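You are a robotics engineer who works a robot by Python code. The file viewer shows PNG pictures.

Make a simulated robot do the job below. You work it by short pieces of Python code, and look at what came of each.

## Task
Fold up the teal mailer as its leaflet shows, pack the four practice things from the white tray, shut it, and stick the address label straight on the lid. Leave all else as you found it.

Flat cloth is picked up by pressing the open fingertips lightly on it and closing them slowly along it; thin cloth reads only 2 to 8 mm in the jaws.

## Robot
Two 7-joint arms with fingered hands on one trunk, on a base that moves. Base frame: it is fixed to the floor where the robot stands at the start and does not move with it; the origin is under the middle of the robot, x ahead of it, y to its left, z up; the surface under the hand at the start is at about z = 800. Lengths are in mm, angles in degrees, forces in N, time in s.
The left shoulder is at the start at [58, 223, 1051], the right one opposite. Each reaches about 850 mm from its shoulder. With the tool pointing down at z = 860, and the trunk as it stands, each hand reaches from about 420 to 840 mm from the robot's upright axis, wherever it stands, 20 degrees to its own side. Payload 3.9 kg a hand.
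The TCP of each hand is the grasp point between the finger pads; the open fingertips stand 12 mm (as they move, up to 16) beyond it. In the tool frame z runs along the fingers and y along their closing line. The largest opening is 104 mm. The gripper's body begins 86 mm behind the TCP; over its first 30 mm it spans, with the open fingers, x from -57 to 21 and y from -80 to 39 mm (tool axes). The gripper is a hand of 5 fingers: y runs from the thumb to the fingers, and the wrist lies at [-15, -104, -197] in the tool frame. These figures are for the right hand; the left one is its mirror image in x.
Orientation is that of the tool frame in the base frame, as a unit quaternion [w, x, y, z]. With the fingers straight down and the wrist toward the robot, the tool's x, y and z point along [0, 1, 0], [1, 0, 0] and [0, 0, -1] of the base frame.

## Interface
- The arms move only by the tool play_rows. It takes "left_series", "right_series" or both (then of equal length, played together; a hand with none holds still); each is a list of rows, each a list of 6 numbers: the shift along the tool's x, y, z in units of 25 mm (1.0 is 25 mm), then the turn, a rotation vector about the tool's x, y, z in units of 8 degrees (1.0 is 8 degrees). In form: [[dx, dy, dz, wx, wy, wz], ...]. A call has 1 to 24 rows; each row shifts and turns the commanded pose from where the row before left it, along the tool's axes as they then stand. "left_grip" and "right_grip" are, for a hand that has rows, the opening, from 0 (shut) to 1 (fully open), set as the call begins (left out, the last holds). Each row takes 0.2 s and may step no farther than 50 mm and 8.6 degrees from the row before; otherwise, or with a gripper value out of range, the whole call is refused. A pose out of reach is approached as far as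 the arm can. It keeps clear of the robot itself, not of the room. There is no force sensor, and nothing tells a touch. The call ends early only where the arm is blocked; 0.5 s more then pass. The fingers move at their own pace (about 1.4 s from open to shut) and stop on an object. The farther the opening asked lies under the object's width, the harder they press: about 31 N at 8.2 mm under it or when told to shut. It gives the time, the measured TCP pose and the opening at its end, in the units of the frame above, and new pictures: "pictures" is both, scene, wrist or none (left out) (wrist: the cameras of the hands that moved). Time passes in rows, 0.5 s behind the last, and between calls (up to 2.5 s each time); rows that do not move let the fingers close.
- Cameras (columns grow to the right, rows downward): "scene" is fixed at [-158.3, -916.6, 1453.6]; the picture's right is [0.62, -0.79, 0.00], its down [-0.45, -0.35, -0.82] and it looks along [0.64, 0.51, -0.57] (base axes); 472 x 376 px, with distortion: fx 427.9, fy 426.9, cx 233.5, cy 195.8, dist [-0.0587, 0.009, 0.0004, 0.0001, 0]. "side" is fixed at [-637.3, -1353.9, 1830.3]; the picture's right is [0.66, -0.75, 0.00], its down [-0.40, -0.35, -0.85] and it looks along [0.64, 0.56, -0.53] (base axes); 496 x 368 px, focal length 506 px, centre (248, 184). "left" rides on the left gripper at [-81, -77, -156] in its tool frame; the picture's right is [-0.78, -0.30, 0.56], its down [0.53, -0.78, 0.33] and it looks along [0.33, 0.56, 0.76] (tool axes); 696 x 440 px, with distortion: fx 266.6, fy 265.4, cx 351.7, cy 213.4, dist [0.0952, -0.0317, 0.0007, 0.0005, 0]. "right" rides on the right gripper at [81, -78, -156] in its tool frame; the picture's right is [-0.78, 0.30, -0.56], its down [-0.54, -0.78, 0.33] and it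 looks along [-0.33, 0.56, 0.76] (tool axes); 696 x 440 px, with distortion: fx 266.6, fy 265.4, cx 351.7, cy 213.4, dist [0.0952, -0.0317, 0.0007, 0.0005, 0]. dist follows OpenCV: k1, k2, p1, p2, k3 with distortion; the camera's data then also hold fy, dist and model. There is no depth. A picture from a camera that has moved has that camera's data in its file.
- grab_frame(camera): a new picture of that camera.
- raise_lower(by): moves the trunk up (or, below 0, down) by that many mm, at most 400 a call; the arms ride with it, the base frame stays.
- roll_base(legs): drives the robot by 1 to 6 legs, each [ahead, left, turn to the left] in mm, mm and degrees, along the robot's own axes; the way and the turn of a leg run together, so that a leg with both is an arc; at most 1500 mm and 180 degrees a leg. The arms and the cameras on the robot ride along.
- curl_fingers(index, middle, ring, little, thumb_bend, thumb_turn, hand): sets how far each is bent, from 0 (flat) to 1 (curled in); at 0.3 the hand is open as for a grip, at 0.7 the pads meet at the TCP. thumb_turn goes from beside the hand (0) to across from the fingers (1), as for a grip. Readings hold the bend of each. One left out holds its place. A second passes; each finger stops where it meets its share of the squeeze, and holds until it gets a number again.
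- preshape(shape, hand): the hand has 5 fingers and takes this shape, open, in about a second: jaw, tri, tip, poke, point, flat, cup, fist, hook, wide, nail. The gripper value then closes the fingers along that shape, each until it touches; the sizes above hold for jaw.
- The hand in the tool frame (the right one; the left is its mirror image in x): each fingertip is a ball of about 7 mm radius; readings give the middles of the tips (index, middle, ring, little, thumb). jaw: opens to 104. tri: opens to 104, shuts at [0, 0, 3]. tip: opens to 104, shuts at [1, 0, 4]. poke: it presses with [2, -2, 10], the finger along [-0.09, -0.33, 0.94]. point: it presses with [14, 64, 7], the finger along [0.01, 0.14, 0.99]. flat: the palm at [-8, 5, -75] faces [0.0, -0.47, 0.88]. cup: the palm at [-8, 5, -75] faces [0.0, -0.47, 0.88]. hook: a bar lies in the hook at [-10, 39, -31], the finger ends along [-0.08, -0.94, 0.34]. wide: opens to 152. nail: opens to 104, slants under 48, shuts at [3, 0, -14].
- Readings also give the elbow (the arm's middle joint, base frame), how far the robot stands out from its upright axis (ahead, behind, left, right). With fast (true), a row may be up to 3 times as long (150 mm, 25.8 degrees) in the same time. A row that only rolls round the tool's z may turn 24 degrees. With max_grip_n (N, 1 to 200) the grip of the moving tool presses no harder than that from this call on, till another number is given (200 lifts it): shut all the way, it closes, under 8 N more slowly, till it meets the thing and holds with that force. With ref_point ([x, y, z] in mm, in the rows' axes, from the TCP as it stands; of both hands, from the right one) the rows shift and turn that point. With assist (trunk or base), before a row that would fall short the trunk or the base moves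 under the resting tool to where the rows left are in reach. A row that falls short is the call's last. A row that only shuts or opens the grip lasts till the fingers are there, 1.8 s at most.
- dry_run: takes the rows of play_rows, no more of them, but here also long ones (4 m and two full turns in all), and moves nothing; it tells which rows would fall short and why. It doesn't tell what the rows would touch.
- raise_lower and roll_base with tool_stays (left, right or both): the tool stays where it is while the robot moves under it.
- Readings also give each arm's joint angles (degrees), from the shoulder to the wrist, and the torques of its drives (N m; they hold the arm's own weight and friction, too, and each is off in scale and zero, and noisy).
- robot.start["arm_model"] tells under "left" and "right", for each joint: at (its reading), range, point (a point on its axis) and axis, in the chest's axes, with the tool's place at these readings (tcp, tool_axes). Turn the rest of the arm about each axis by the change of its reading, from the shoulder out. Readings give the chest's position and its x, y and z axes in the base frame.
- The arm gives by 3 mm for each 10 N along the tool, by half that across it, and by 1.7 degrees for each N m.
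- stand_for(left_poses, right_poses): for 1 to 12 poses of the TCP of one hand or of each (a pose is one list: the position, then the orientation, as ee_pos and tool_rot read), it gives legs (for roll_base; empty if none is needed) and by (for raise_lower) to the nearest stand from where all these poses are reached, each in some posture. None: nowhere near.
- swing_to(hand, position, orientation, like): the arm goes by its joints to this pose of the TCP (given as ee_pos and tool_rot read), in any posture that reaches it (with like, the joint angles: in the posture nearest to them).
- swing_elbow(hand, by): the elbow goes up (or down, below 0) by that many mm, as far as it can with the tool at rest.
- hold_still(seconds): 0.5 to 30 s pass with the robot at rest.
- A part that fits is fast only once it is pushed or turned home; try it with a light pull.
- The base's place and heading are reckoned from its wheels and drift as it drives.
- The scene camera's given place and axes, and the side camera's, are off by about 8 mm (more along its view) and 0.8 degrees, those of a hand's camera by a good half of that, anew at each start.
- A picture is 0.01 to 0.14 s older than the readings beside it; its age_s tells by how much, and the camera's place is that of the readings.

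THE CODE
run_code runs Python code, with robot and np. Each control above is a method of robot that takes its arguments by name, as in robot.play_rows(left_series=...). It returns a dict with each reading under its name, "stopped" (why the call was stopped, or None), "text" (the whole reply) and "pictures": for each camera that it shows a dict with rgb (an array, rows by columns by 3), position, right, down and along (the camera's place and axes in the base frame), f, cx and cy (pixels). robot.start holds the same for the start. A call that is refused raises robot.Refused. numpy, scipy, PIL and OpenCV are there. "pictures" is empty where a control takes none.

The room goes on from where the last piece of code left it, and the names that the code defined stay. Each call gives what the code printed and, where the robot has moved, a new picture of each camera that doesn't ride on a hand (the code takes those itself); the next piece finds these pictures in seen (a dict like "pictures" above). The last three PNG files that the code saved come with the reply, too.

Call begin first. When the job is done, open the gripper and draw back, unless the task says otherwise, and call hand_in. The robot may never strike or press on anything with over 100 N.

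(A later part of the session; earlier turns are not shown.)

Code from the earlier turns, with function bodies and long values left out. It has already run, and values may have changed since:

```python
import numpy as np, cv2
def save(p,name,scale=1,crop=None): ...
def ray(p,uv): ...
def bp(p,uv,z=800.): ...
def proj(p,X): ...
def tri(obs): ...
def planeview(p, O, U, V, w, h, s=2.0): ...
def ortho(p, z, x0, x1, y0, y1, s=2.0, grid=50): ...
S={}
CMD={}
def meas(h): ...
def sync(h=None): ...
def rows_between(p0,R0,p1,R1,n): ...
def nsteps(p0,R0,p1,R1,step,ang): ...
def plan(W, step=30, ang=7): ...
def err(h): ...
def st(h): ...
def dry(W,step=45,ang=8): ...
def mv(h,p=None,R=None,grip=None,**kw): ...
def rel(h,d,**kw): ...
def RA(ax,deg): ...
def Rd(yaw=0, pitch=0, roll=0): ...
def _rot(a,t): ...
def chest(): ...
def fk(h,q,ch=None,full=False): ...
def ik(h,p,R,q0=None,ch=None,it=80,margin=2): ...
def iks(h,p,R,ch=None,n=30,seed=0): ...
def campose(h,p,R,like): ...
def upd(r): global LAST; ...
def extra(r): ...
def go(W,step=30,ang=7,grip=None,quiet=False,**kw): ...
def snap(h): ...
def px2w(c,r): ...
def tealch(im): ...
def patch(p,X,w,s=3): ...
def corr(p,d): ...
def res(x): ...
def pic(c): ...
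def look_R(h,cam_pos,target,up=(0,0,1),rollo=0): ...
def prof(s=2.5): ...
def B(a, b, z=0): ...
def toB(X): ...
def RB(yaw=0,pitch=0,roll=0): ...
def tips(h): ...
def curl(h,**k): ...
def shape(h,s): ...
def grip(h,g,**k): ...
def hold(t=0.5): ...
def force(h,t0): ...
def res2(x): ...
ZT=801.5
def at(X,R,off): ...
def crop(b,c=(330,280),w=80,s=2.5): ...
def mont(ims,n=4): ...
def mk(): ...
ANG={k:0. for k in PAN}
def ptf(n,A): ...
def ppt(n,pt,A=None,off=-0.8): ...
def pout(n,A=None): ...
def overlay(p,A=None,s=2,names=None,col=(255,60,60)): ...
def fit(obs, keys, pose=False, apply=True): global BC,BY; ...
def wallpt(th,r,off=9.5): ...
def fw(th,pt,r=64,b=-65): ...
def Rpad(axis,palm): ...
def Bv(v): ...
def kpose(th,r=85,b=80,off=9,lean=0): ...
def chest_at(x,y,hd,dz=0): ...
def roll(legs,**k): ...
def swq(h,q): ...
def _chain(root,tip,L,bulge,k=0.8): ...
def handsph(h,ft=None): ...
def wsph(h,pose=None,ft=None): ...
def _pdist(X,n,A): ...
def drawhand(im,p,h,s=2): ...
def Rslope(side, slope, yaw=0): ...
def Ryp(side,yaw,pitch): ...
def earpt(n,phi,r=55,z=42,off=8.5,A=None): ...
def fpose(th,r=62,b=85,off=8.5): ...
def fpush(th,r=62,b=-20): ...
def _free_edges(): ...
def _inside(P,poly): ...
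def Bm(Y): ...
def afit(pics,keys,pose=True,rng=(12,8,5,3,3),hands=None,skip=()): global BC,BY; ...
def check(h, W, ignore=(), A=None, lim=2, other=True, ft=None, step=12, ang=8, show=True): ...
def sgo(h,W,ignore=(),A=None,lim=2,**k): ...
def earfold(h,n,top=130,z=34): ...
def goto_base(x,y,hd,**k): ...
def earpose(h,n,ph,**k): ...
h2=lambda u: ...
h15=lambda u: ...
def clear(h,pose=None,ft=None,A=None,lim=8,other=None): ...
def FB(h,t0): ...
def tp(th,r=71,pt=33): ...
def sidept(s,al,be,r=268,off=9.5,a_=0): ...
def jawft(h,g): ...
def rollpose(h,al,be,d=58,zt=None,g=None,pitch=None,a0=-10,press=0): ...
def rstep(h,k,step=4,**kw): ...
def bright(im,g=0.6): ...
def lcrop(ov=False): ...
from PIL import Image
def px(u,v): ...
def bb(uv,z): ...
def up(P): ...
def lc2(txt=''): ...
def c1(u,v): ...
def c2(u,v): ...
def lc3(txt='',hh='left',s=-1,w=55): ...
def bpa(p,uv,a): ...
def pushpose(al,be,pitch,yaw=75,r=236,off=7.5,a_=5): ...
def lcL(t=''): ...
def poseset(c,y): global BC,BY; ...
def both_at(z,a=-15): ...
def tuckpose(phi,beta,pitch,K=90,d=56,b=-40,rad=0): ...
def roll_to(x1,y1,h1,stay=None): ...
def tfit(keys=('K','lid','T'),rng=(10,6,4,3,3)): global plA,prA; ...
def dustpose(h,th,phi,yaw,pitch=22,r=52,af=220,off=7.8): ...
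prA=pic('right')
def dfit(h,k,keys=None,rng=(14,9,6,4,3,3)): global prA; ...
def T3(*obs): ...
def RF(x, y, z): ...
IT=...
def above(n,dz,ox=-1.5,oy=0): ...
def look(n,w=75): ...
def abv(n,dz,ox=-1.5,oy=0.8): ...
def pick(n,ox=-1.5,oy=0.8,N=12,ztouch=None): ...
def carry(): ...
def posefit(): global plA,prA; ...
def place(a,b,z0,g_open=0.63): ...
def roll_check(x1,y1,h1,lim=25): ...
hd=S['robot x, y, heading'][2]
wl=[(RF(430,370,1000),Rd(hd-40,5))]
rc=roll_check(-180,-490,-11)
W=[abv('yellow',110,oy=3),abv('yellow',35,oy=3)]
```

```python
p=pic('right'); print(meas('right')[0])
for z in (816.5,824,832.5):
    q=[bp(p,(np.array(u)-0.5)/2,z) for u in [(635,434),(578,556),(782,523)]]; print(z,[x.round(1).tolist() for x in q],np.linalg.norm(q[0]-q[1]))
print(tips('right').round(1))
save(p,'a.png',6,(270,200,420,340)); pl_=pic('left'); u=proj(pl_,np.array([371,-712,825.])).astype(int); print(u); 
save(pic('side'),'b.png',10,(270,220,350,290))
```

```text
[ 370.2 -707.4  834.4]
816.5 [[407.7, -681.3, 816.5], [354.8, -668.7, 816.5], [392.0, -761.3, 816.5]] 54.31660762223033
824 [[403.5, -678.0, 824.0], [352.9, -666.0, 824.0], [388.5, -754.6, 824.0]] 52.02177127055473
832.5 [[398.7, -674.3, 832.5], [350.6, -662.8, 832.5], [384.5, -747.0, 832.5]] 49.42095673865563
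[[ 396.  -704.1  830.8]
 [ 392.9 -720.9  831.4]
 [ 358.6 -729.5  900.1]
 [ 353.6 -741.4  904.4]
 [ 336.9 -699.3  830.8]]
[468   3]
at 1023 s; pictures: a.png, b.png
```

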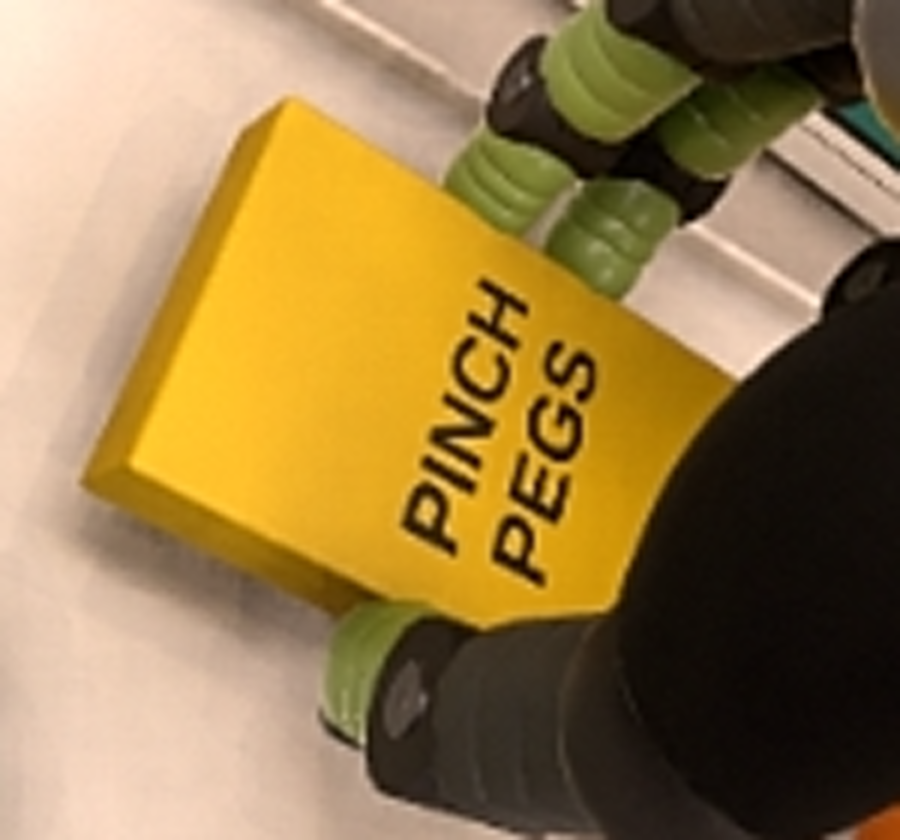

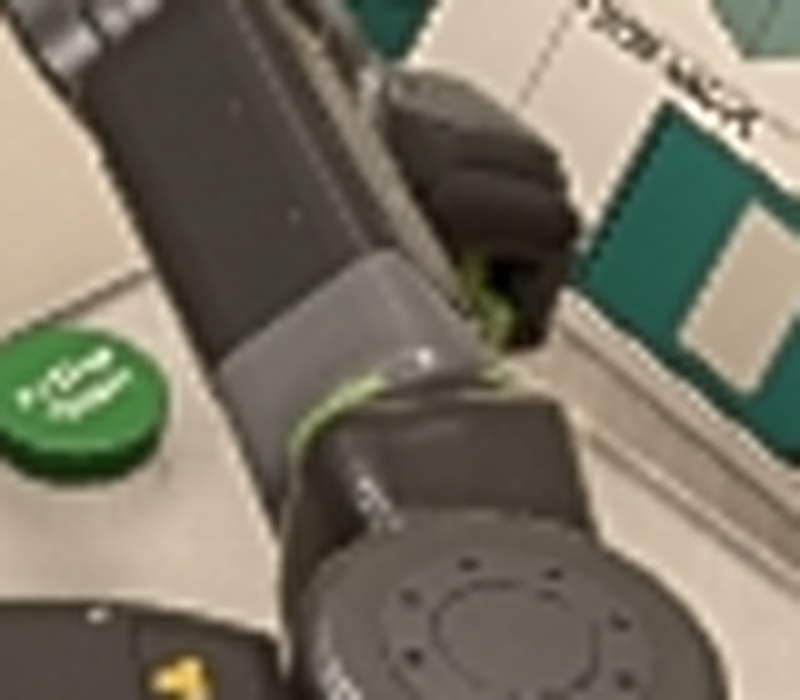

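```python
wl=[(np.array([250,-330,990.]),Rd(-80,25)),(np.array([260,-450,930.]),Rd(-95,40))]
print(dry({'left':wl})); check('left',wl,lim=20)
sgo('left',wl,step=25,lim=10)
pl_=pic('left'); u=proj(pl_,np.array([371,-712,825.])).astype(int); print(u)
save(pl_,'a.png',2); save(pl_,'b.png',10,(u[0]-50,u[1]-40,u[0]+50,u[1]+40))
```

```text
every row is in reach
left fingertips at the last pose, as now bent (base frame): [[253.0, -478.0, 950.0], [270.0, -480.0, 950.0], [286.0, -479.0, 954.0], [302.0, -474.0, 963.0], [264.0, -423.0, 904.0]]
left: p=[ 260.4 -449.4  929.1] err=[ 0.4  0.6 -0.9] rot_err=[-0.4  0.1 -0.3] gap=57.5 q=[62, 64, -52, 113, 141, -47, -65] elb=[96, -16, 968]
[347 260]
at 1026 s; pictures: scene, side, a.png, b.png
```

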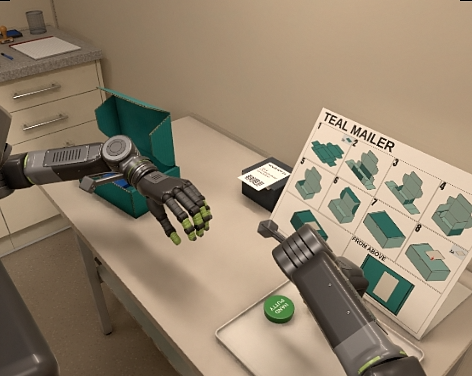

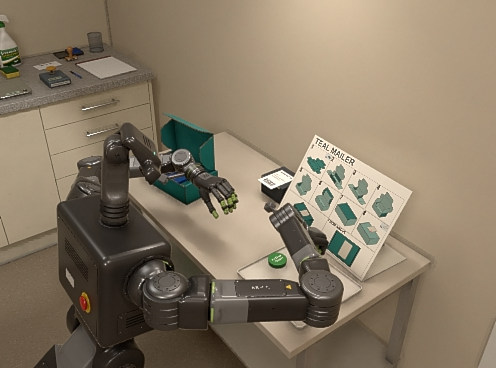

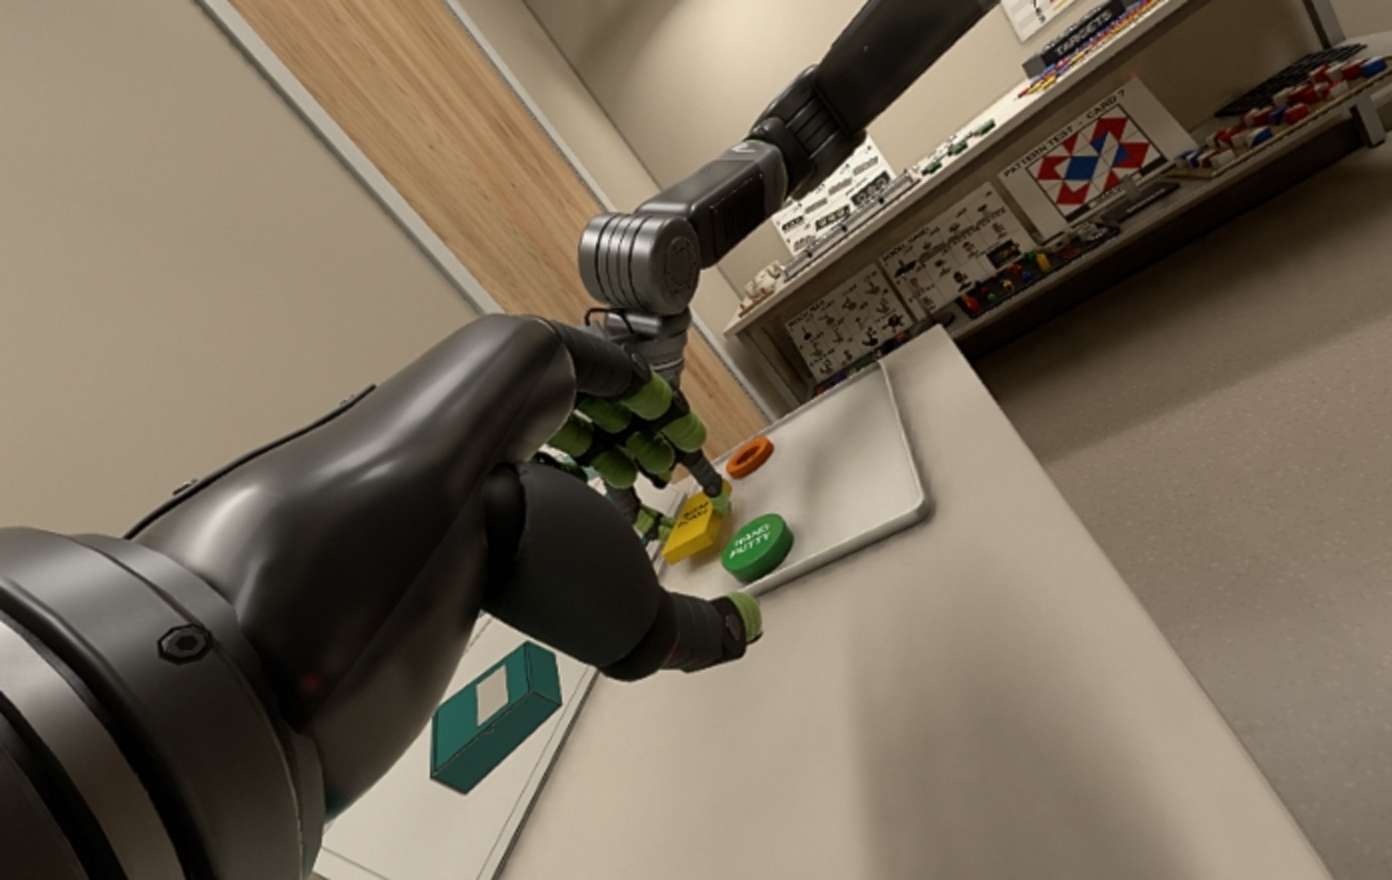

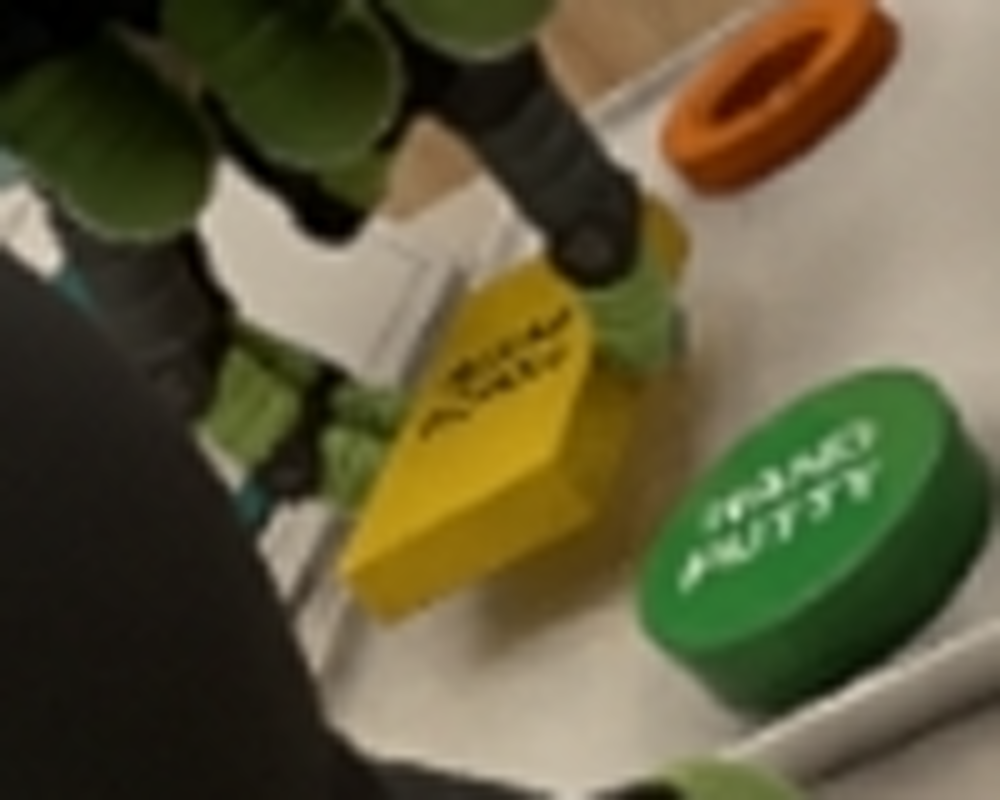

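```python
for n,ur,ul in [('back top',(270+289/6,200+97/6),(297+34.3,220+57.3)),('front top',(270+130/6,200+467/6),(297+55.2,220+47.0)),('front bot',(270+82/6,200+484/6),(297+59.5,220+51.5)),('back bot',(270+243/6,200+133/6),(297+38.8,220+62.3))]:
    X,r=tri([(p,np.array(ur)-0.5),(pl_,np.array(ul)-0.5)]); pr_,R_=meas('right'); print(n,X.round(1),np.round(r,1),(R_.T@(X-pr_)).round(1))
print(np.array(S['right_fingertips'])[[0,1,4]],S['right_bend'])
```

```text
back top [ 398.8 -674.6  832.4] [0.9 0.9] [38.9 19.6  2.7]
front top [ 352.  -664.8  830.8] [0.3 0.3] [ 37.5 -28.2   3. ]
front bot [ 351.4 -663.9  820.4] [0. 0.] [ 38.3 -29.3  13.3]
back bot [ 398.6 -674.7  820. ] [0.7 0.7] [38.9 19.1 15.1]
[[  9.2  24.2   4.2]
 [ -7.8  25.1   3.7]
 [  0.1 -34.4   2.7]] [0.56, 0.56, 1.0, 1.0, 0.52, 1.0]
at 1026 s; pictures: none, as the robot has not moved
```

```python
h='right'; p0,R_=CMD[h]
assert go({h:[(np.array([p0[0]-4,p0[1]+1,817.5]),R_)]},step=4,quiet=True)
grip(h,0.54,max_grip_n=12); hold(0.5); tq=np.array(S['right_joint torques'])
assert go({h:[(np.array([p0[0]-8,p0[1]+2,813.5]),R_)]},step=2,quiet=True); print(force(h,tq),meas(h)[0],tips(h)[[0,1,4],2])
grip(h,0.0,max_grip_n=12); hold(1.0); print('gap',S['right_finger_gap'],meas(h)[0],np.array(S['right_fingertips'])[[0,1,4]].round(1).tolist())
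p0,R_=CMD[h]; assert go({h:[(p0+[0,0,20],R_)]},step=4,quiet=True); print('gap',S['right_finger_gap'])
p=pic('right'); pl_=pic('left'); save(p,'a.png',6,(270,200,420,340)); save(pl_,'b.png',10,(297,220,397,300))
```

```text
[ 1.4 -0.3  4.8] [ 363.2 -705.7  816.3] [813.  813.7 812. ]
gap 43.2 [ 362.4 -705.4  816. ] [[8.9, 26.5, 4.1], [-9.2, 28.1, 3.7], [-0.2, -31.8, 3.0]]
gap 43.1
at 1035 s; pictures: scene, side, a.png, b.png
```

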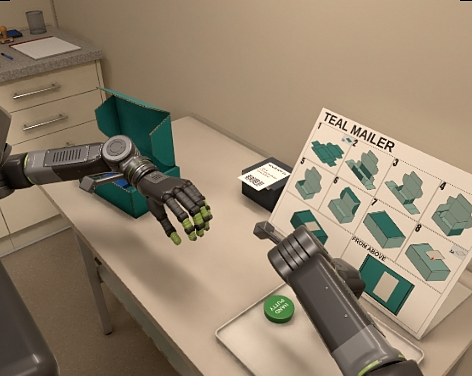

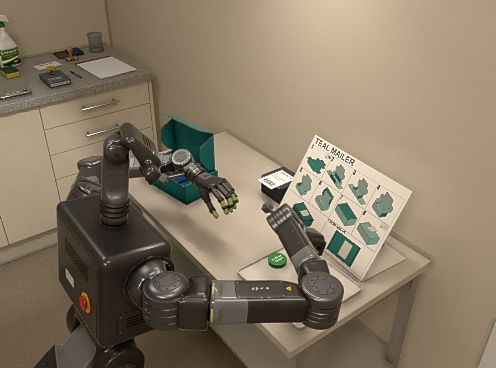

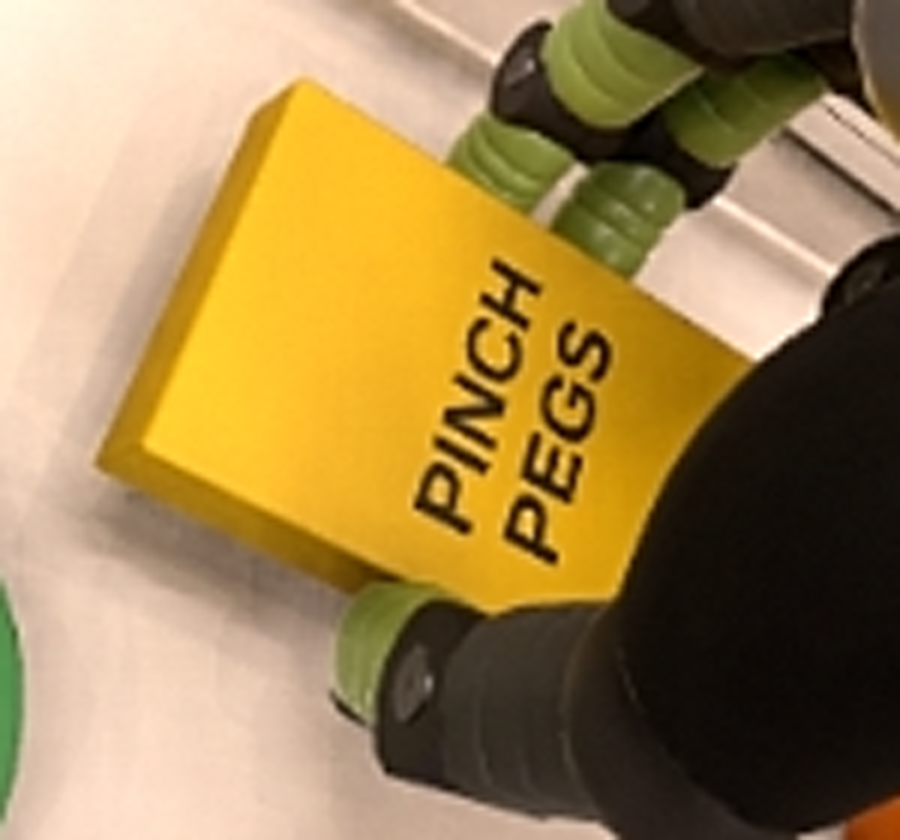

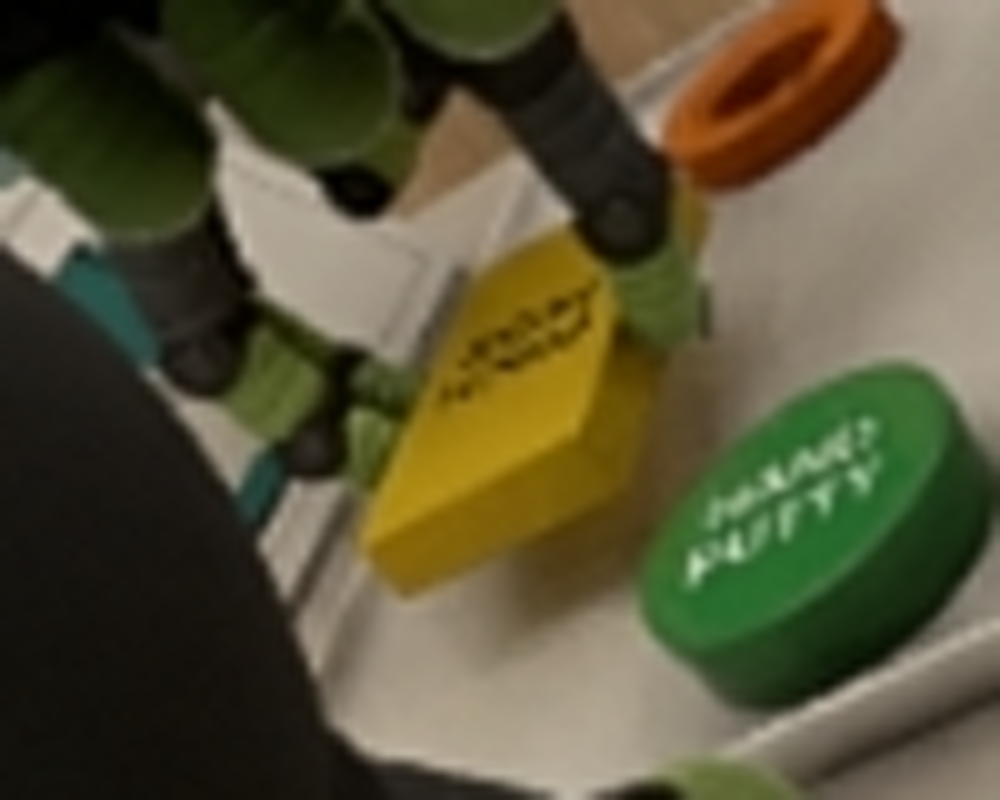

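```python
vL2=pl_
hd=S['robot x, y, heading'][2]
sgo('left',[(np.array([250,-330,990.]),Rd(-80,25)),(RF(430,370,1000),Rd(hd-40,5))],step=25,lim=10)
def carry():
    p,R=CMD['right']; hd=S['robot x, y, heading'][2]
    assert go({'right':[(np.array([p[0]-5,p[1],900.]),R),(RF(470,-190,945),Rd(hd+5,1.5))]},step=15,ang=4,quiet=True)
    print('gap',S['right_finger_gap']); rc=roll_check(-150,-130,-2); assert not rc, rc
    roll_to(-150,-130,-2); print('gap',S['right_finger_gap'])
    sgo('right',[(B(-90,-60,140),RB(0,1.5))],step=15); posefit(); Image.fromarray(overlay(prA)).save('b.png')
carry()
```

```text
left: p=[ 307.2 -197.  1000.2] err=[0.4 2.2 0.2] rot_err=[ 0.  -0.  -0.2] gap=57.5 q=[75, 88, -40, 109, 110, -74, -16] elb=[3, 37, 1059]
gap 42.6
roll None {} [-146.7, -135.7, -1.5]
gap 42.6
right: p=[ 321.9 -137.7  941.3] err=[ 0.2 -0.6 -0.2] rot_err=[-0.1  0.   0.3] gap=42.6 q=[108, 18, -83, 113, 63, -99, 92] elb=[212, -452, 1103]
{} [412.6 -75.5] -1.37 med 0.49 n 170
at 1047 s; pictures: scene, side, b.png
```

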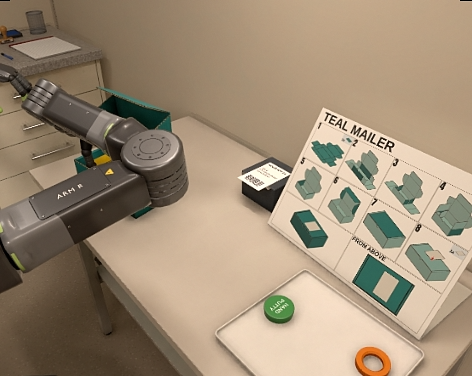

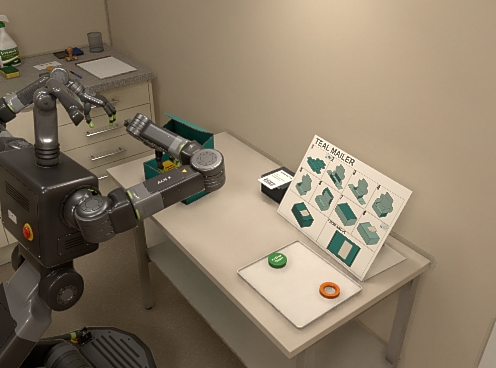

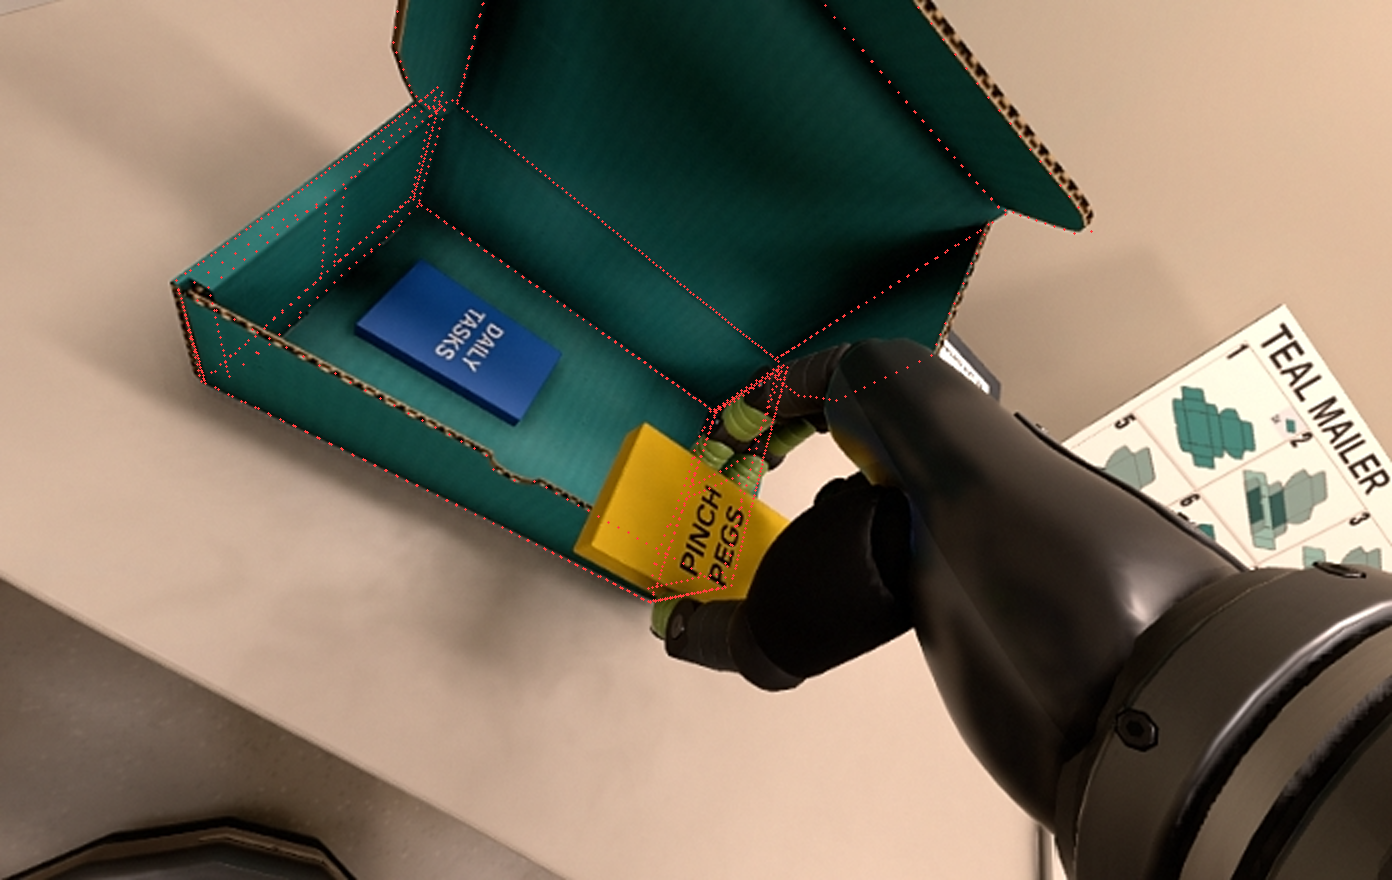

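```python
print([toB(bp(prA,(np.array(u)-0.5)/2,ZT+14)).round() for u in [(420,262),(561,353),(519,418),(356,327)]])
place(6,-43,13.0,g_open=0.57)
p=pic('right'); save(p,'a.png',2)
```

```text
[array([30., 90., 14.]), array([31.,  2., 14.]), array([-23.,   3.,  14.]), array([-25.,  90.,  14.])]
right: p=[ 417.8 -118.8  826.1] err=[ 0.2 -0.1 -0.4] rot_err=[ 0.1 -0.   0.2] gap=42.4 q=[96, 13, -92, 93, 48, -81, 83] elb=[223, -426, 1035]
18.0 18.6 [-0.7 -0.7  1. ]
16.0 16.2 [-0.9 -0.8  1.1]
14.0 15.7 [0.1 0.1 0.3]
12.0 15.3 [-1.7 -0.2  3.9]
at 1059 s; pictures: scene, side, a.png
```

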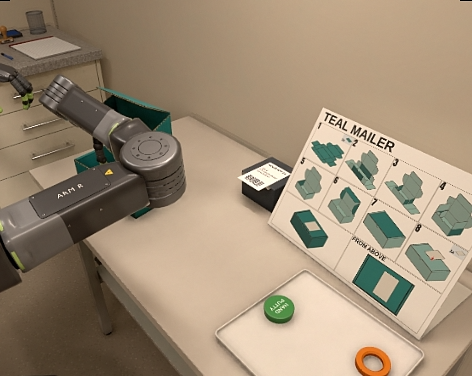

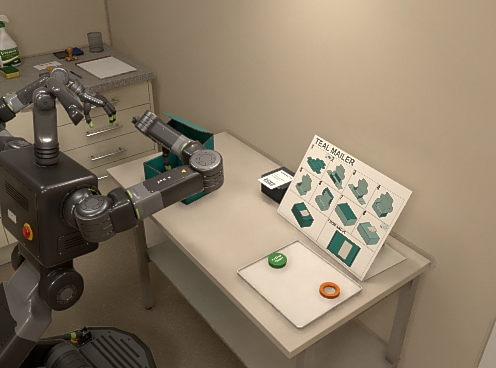

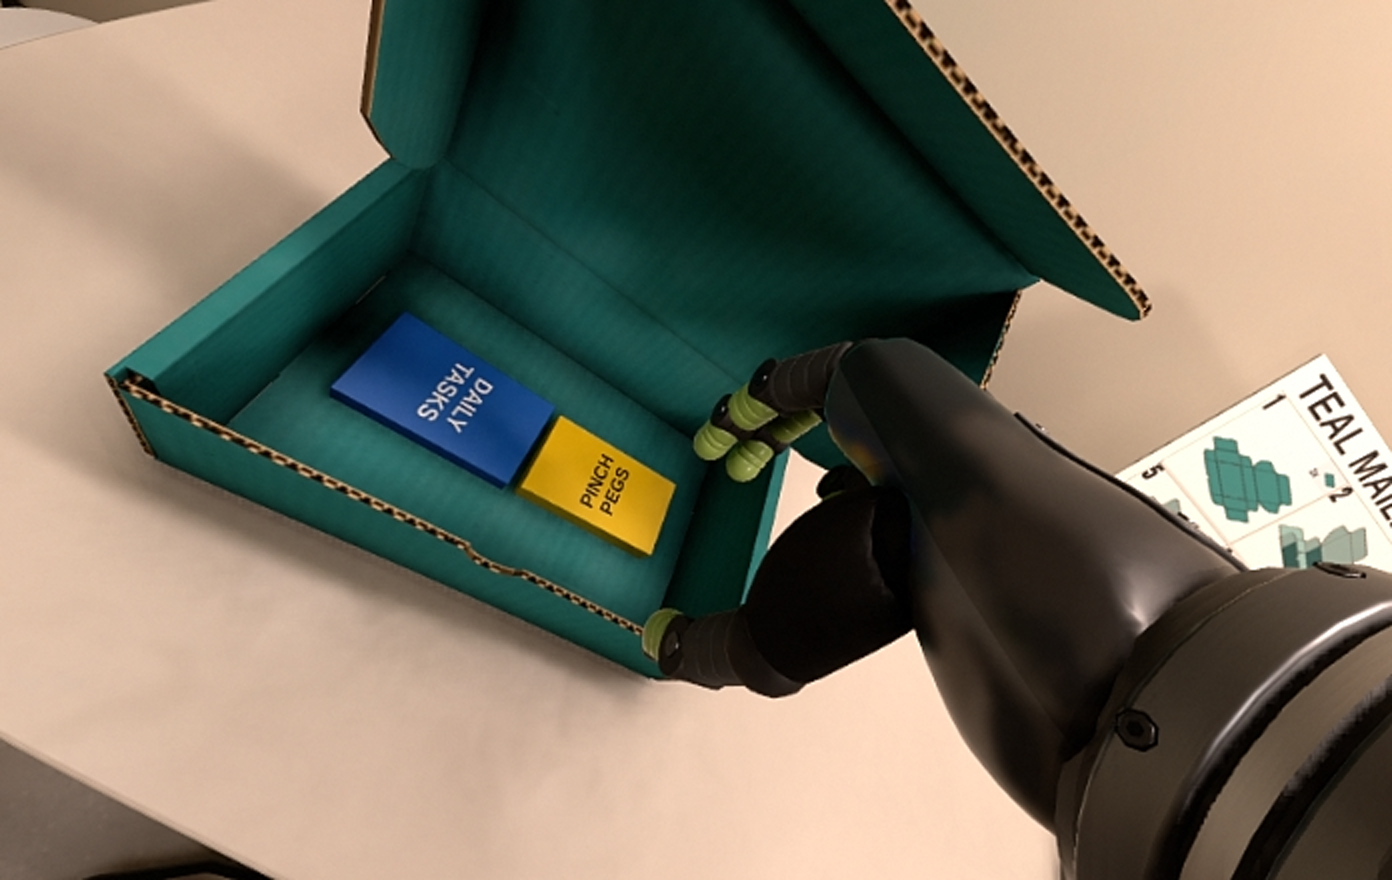

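```python
def goback(n,g=0.7):
    hd=S['robot x, y, heading'][2]
    sgo('right',[(B(-90,-70,150),RB(0,1.5)),(RF(470,-190,960),Rd(hd+5,1.5))],step=25)
    rc=roll_check(-180,-490,-11); assert not rc, rc
    roll_to(-180,-490,-11); grip('right',g,max_grip_n=31)
    W=[abv(n,110),abv(n,30)]; print(dry({'right':W+[abv(n,0)]}))
    sgo('right',W,step=25); return look(n)
def pick(n,ox=-1.5,oy=0.8,N=12):
    h='right'; top=IT[n]['top']
    assert go({h:[abv(n,826-top,ox,oy)]},step=10,quiet=True); hold(0.5); tq=np.array(S['right_joint torques'])
    for z in np.arange(820,807,-2.):
        assert go({h:[abv(n,z-top,ox,oy)]},step=3,quiet=True); f=force(h,tq); zm=meas(h)[0][2]
        print(z,round(zm,1),f.round(1),tips(h)[[0,1,4],2].round(1))
        if f[2]>2.5 or zm-z>2.2: break
    grip(h,0.0,max_grip_n=N); hold(1.0); print('gap',S['right_finger_gap'],force(h,tq).round(1),meas(h)[0].round(1),np.array(S['right_fingertips'])[[0,1,4]].round(1).tolist())
    zg=meas(h)[0][2]; p,R=CMD[h]
    assert go({h:[(p+[0,0,20],R)]},step=4,quiet=True); print('lifted gap',S['right_finger_gap'])
    return zg
p=goback('green')
```

```text
right: p=[ 317.8 -338.   960.5] err=[-0.4 -0.2  0.5] rot_err=[-0.1 -0.   0.1] gap=59.4 q=[107, 56, -77, 126, 70, -86, 63] elb=[92, -628, 1079]
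roll None {} [-183.7, -489.8, -10.9]
every row is in reach
right fingertips at the last pose, as now bent (base frame): [[358.0, -633.0, 815.0], [355.0, -651.0, 814.0], [301.0, -657.0, 873.0], [298.0, -667.0, 879.0], [271.0, -625.0, 813.0]]
right: p=[ 312.4 -634.1  848.2] err=[-1.6 -0.2  0.2] rot_err=[-0.  0.  0.] gap=73.6 q=[97, 29, -89, 113, 50, -87, 85] elb=[94, -913, 1041]
at 1068 s; pictures: scene, side, o0.png
```

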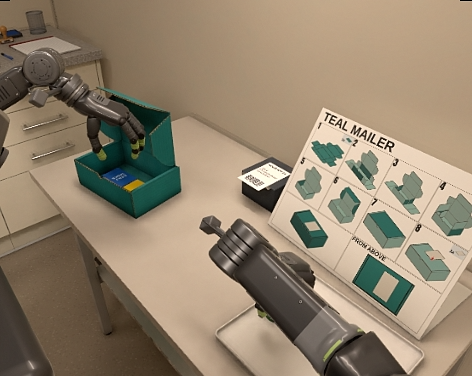

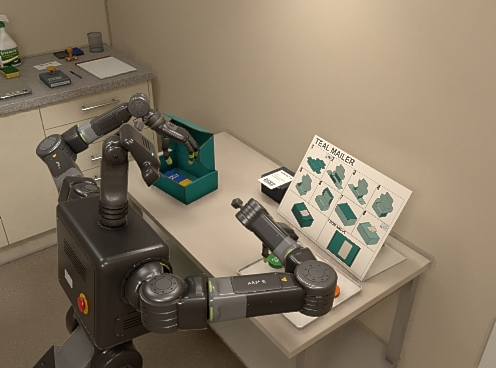

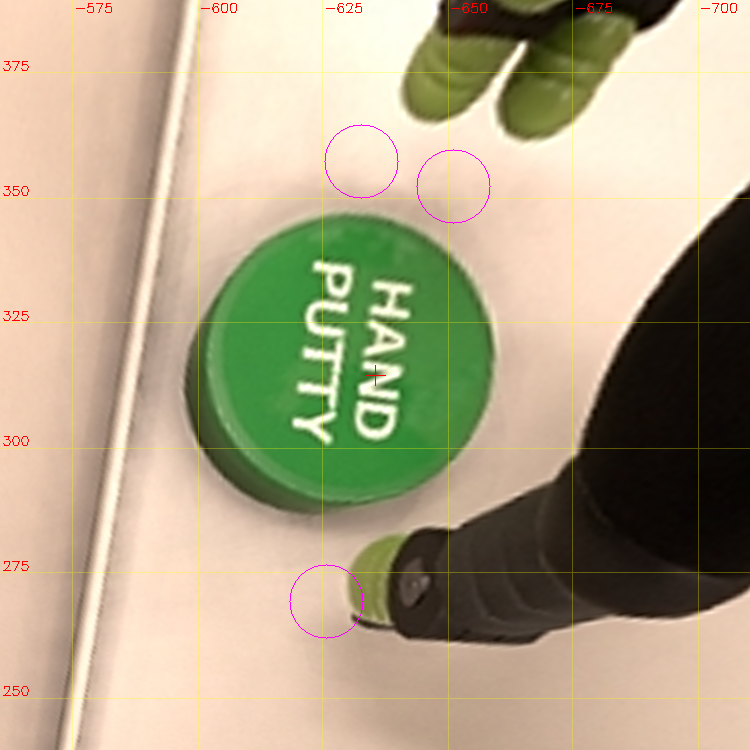

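```python
IT['green']['c']=(318.2,-630.5)
zg=pick('green',ox=0,oy=0.0); p=pic('right'); save(p,'a.png',5,(260,180,430,350))
```

```text
820.0 821.0 [-0.6 -0.7  0.8] [817.9 817.2 817.5]
818.0 819.1 [-1.4 -0.7  1.8] [816.1 815.4 815.4]
816.0 816.1 [-0.6 -0.9  2.6] [813.  812.2 812.6]
gap 48.9 [-1.3  0.   2.6] [ 317.2 -629.3  816.3] [[8.7, 28.9, 4.2], [-9.7, 29.3, 4.0], [-0.4, -37.0, 3.7]]
lifted gap 48.8
at 1075 s; pictures: scene, side, a.png
```

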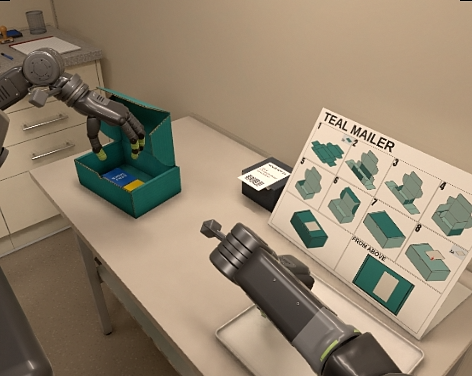

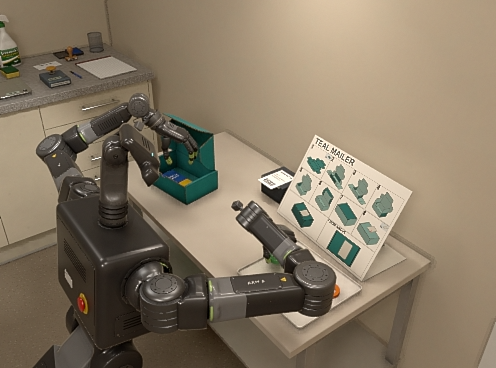

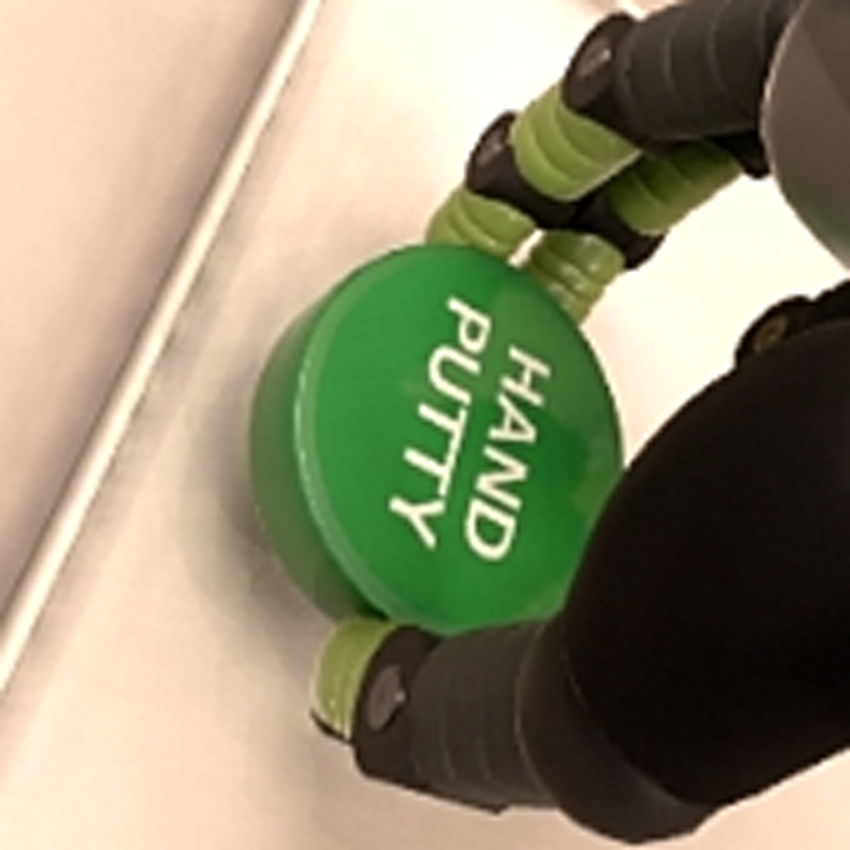

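```python
carry()
place(7,45,28.0,g_open=0.66)
p=pic('right'); save(p,'a.png',2)
```

```text
gap 48.7
roll None {} [-147.3, -130.4, -1.7]
gap 47.8
right: p=[ 320.3 -133.7  942.6] err=[-0.9 -0.4  1.1] rot_err=[-0.2 -0.  -0.1] gap=47.8 q=[107, 18, -81, 113, 62, -99, 90] elb=[215, -448, 1093]
{} [413.1 -70.1] -0.96 med 0.51 n 177
right: p=[421.2 -25.8 842.9] err=[ 0.4 -0.5  1.4] rot_err=[ 0.  -0.1 -0. ] gap=48.0 q=[97, -2, -90, 78, 50, -83, 82] elb=[230, -335, 1042]
33.0 35.0 [0.2 0.2 0.3]
31.0 31.2 [-0.3 -0.1  0.7]
29.0 30.4 [-0.1  0.   0.7]
27.0 30.0 [-1.2 -1.   1.7]
at 1098 s; pictures: scene, side, b.png, a.png
```

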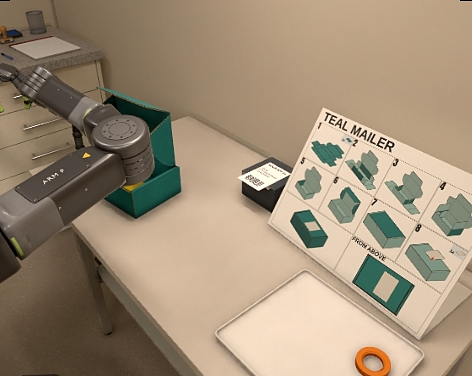

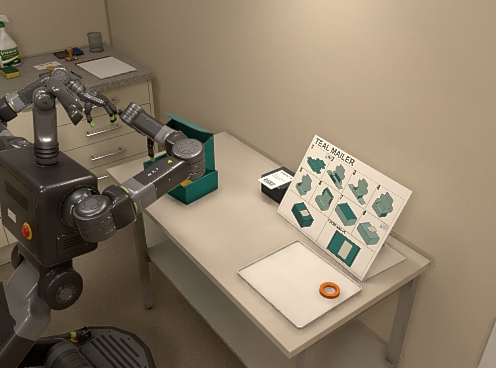

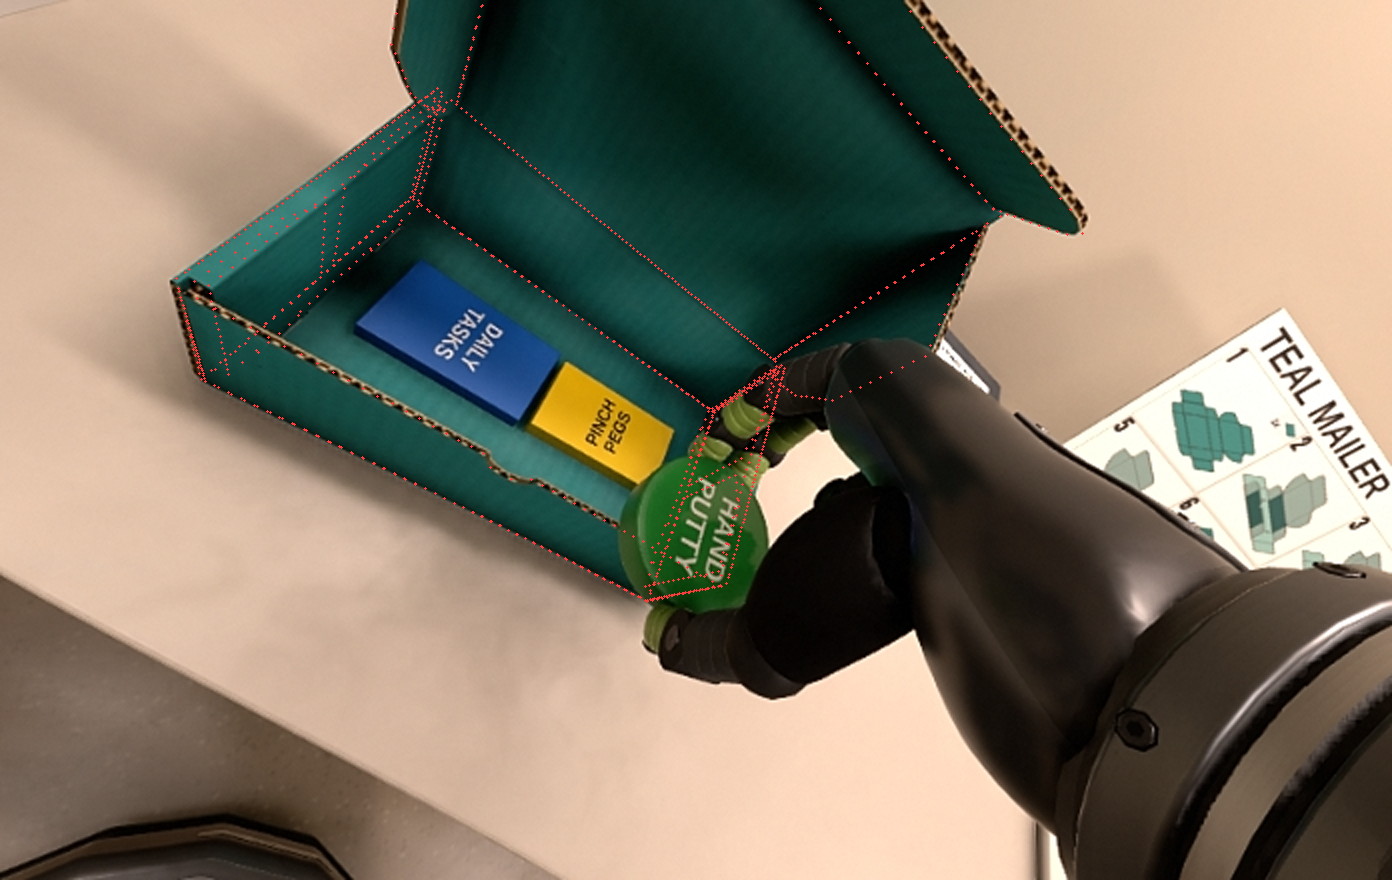

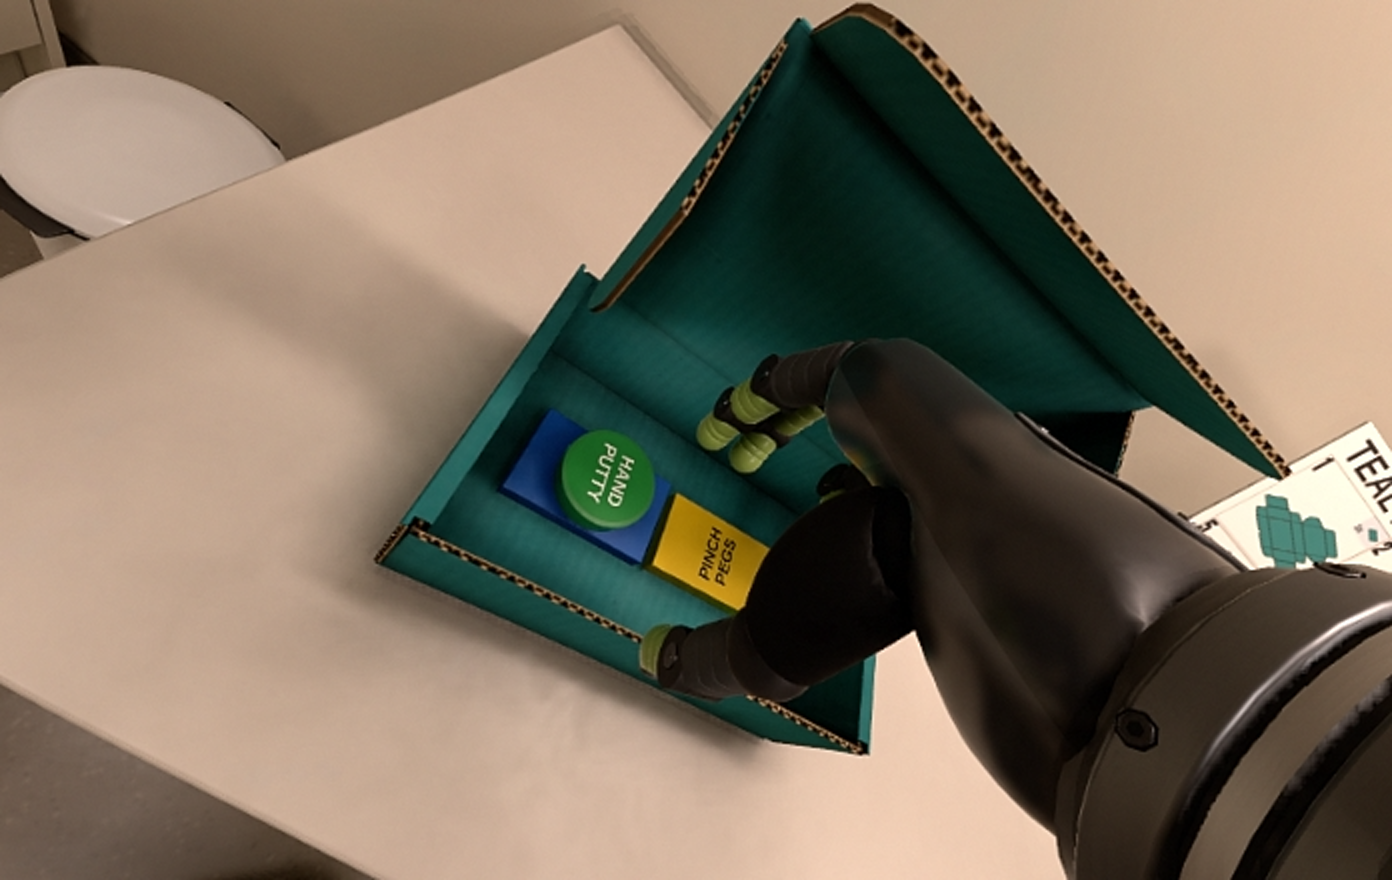

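```python
IT['ring']['c']=(321,-813); IT['ring']['yaw']=-5
p=goback('ring')
```

```text
right: p=[ 317.3 -335.5  961.6] err=[ 0.4 -1.3  1.6] rot_err=[-0.  -0.1 -0.1] gap=69.5 q=[104, 57, -73, 126, 69, -88, 63] elb=[89, -624, 1074]
roll None {} [-178.3, -489.6, -10.6]
every row is in reach
right fingertips at the last pose, as now bent (base frame): [[365.0, -807.0, 811.0], [364.0, -825.0, 811.0], [310.0, -836.0, 869.0], [308.0, -847.0, 876.0], [277.0, -808.0, 810.0]]
right: p=[ 319.3 -813.2  844. ] err=[-1.  -1.8 -2. ] rot_err=[-0.1  0.2  0.1] gap=73.5 q=[90, 56, -80, 112, 55, -69, 54] elb=[-26, -1017, 1022]
at 1106 s; pictures: scene, side, o0.png
```

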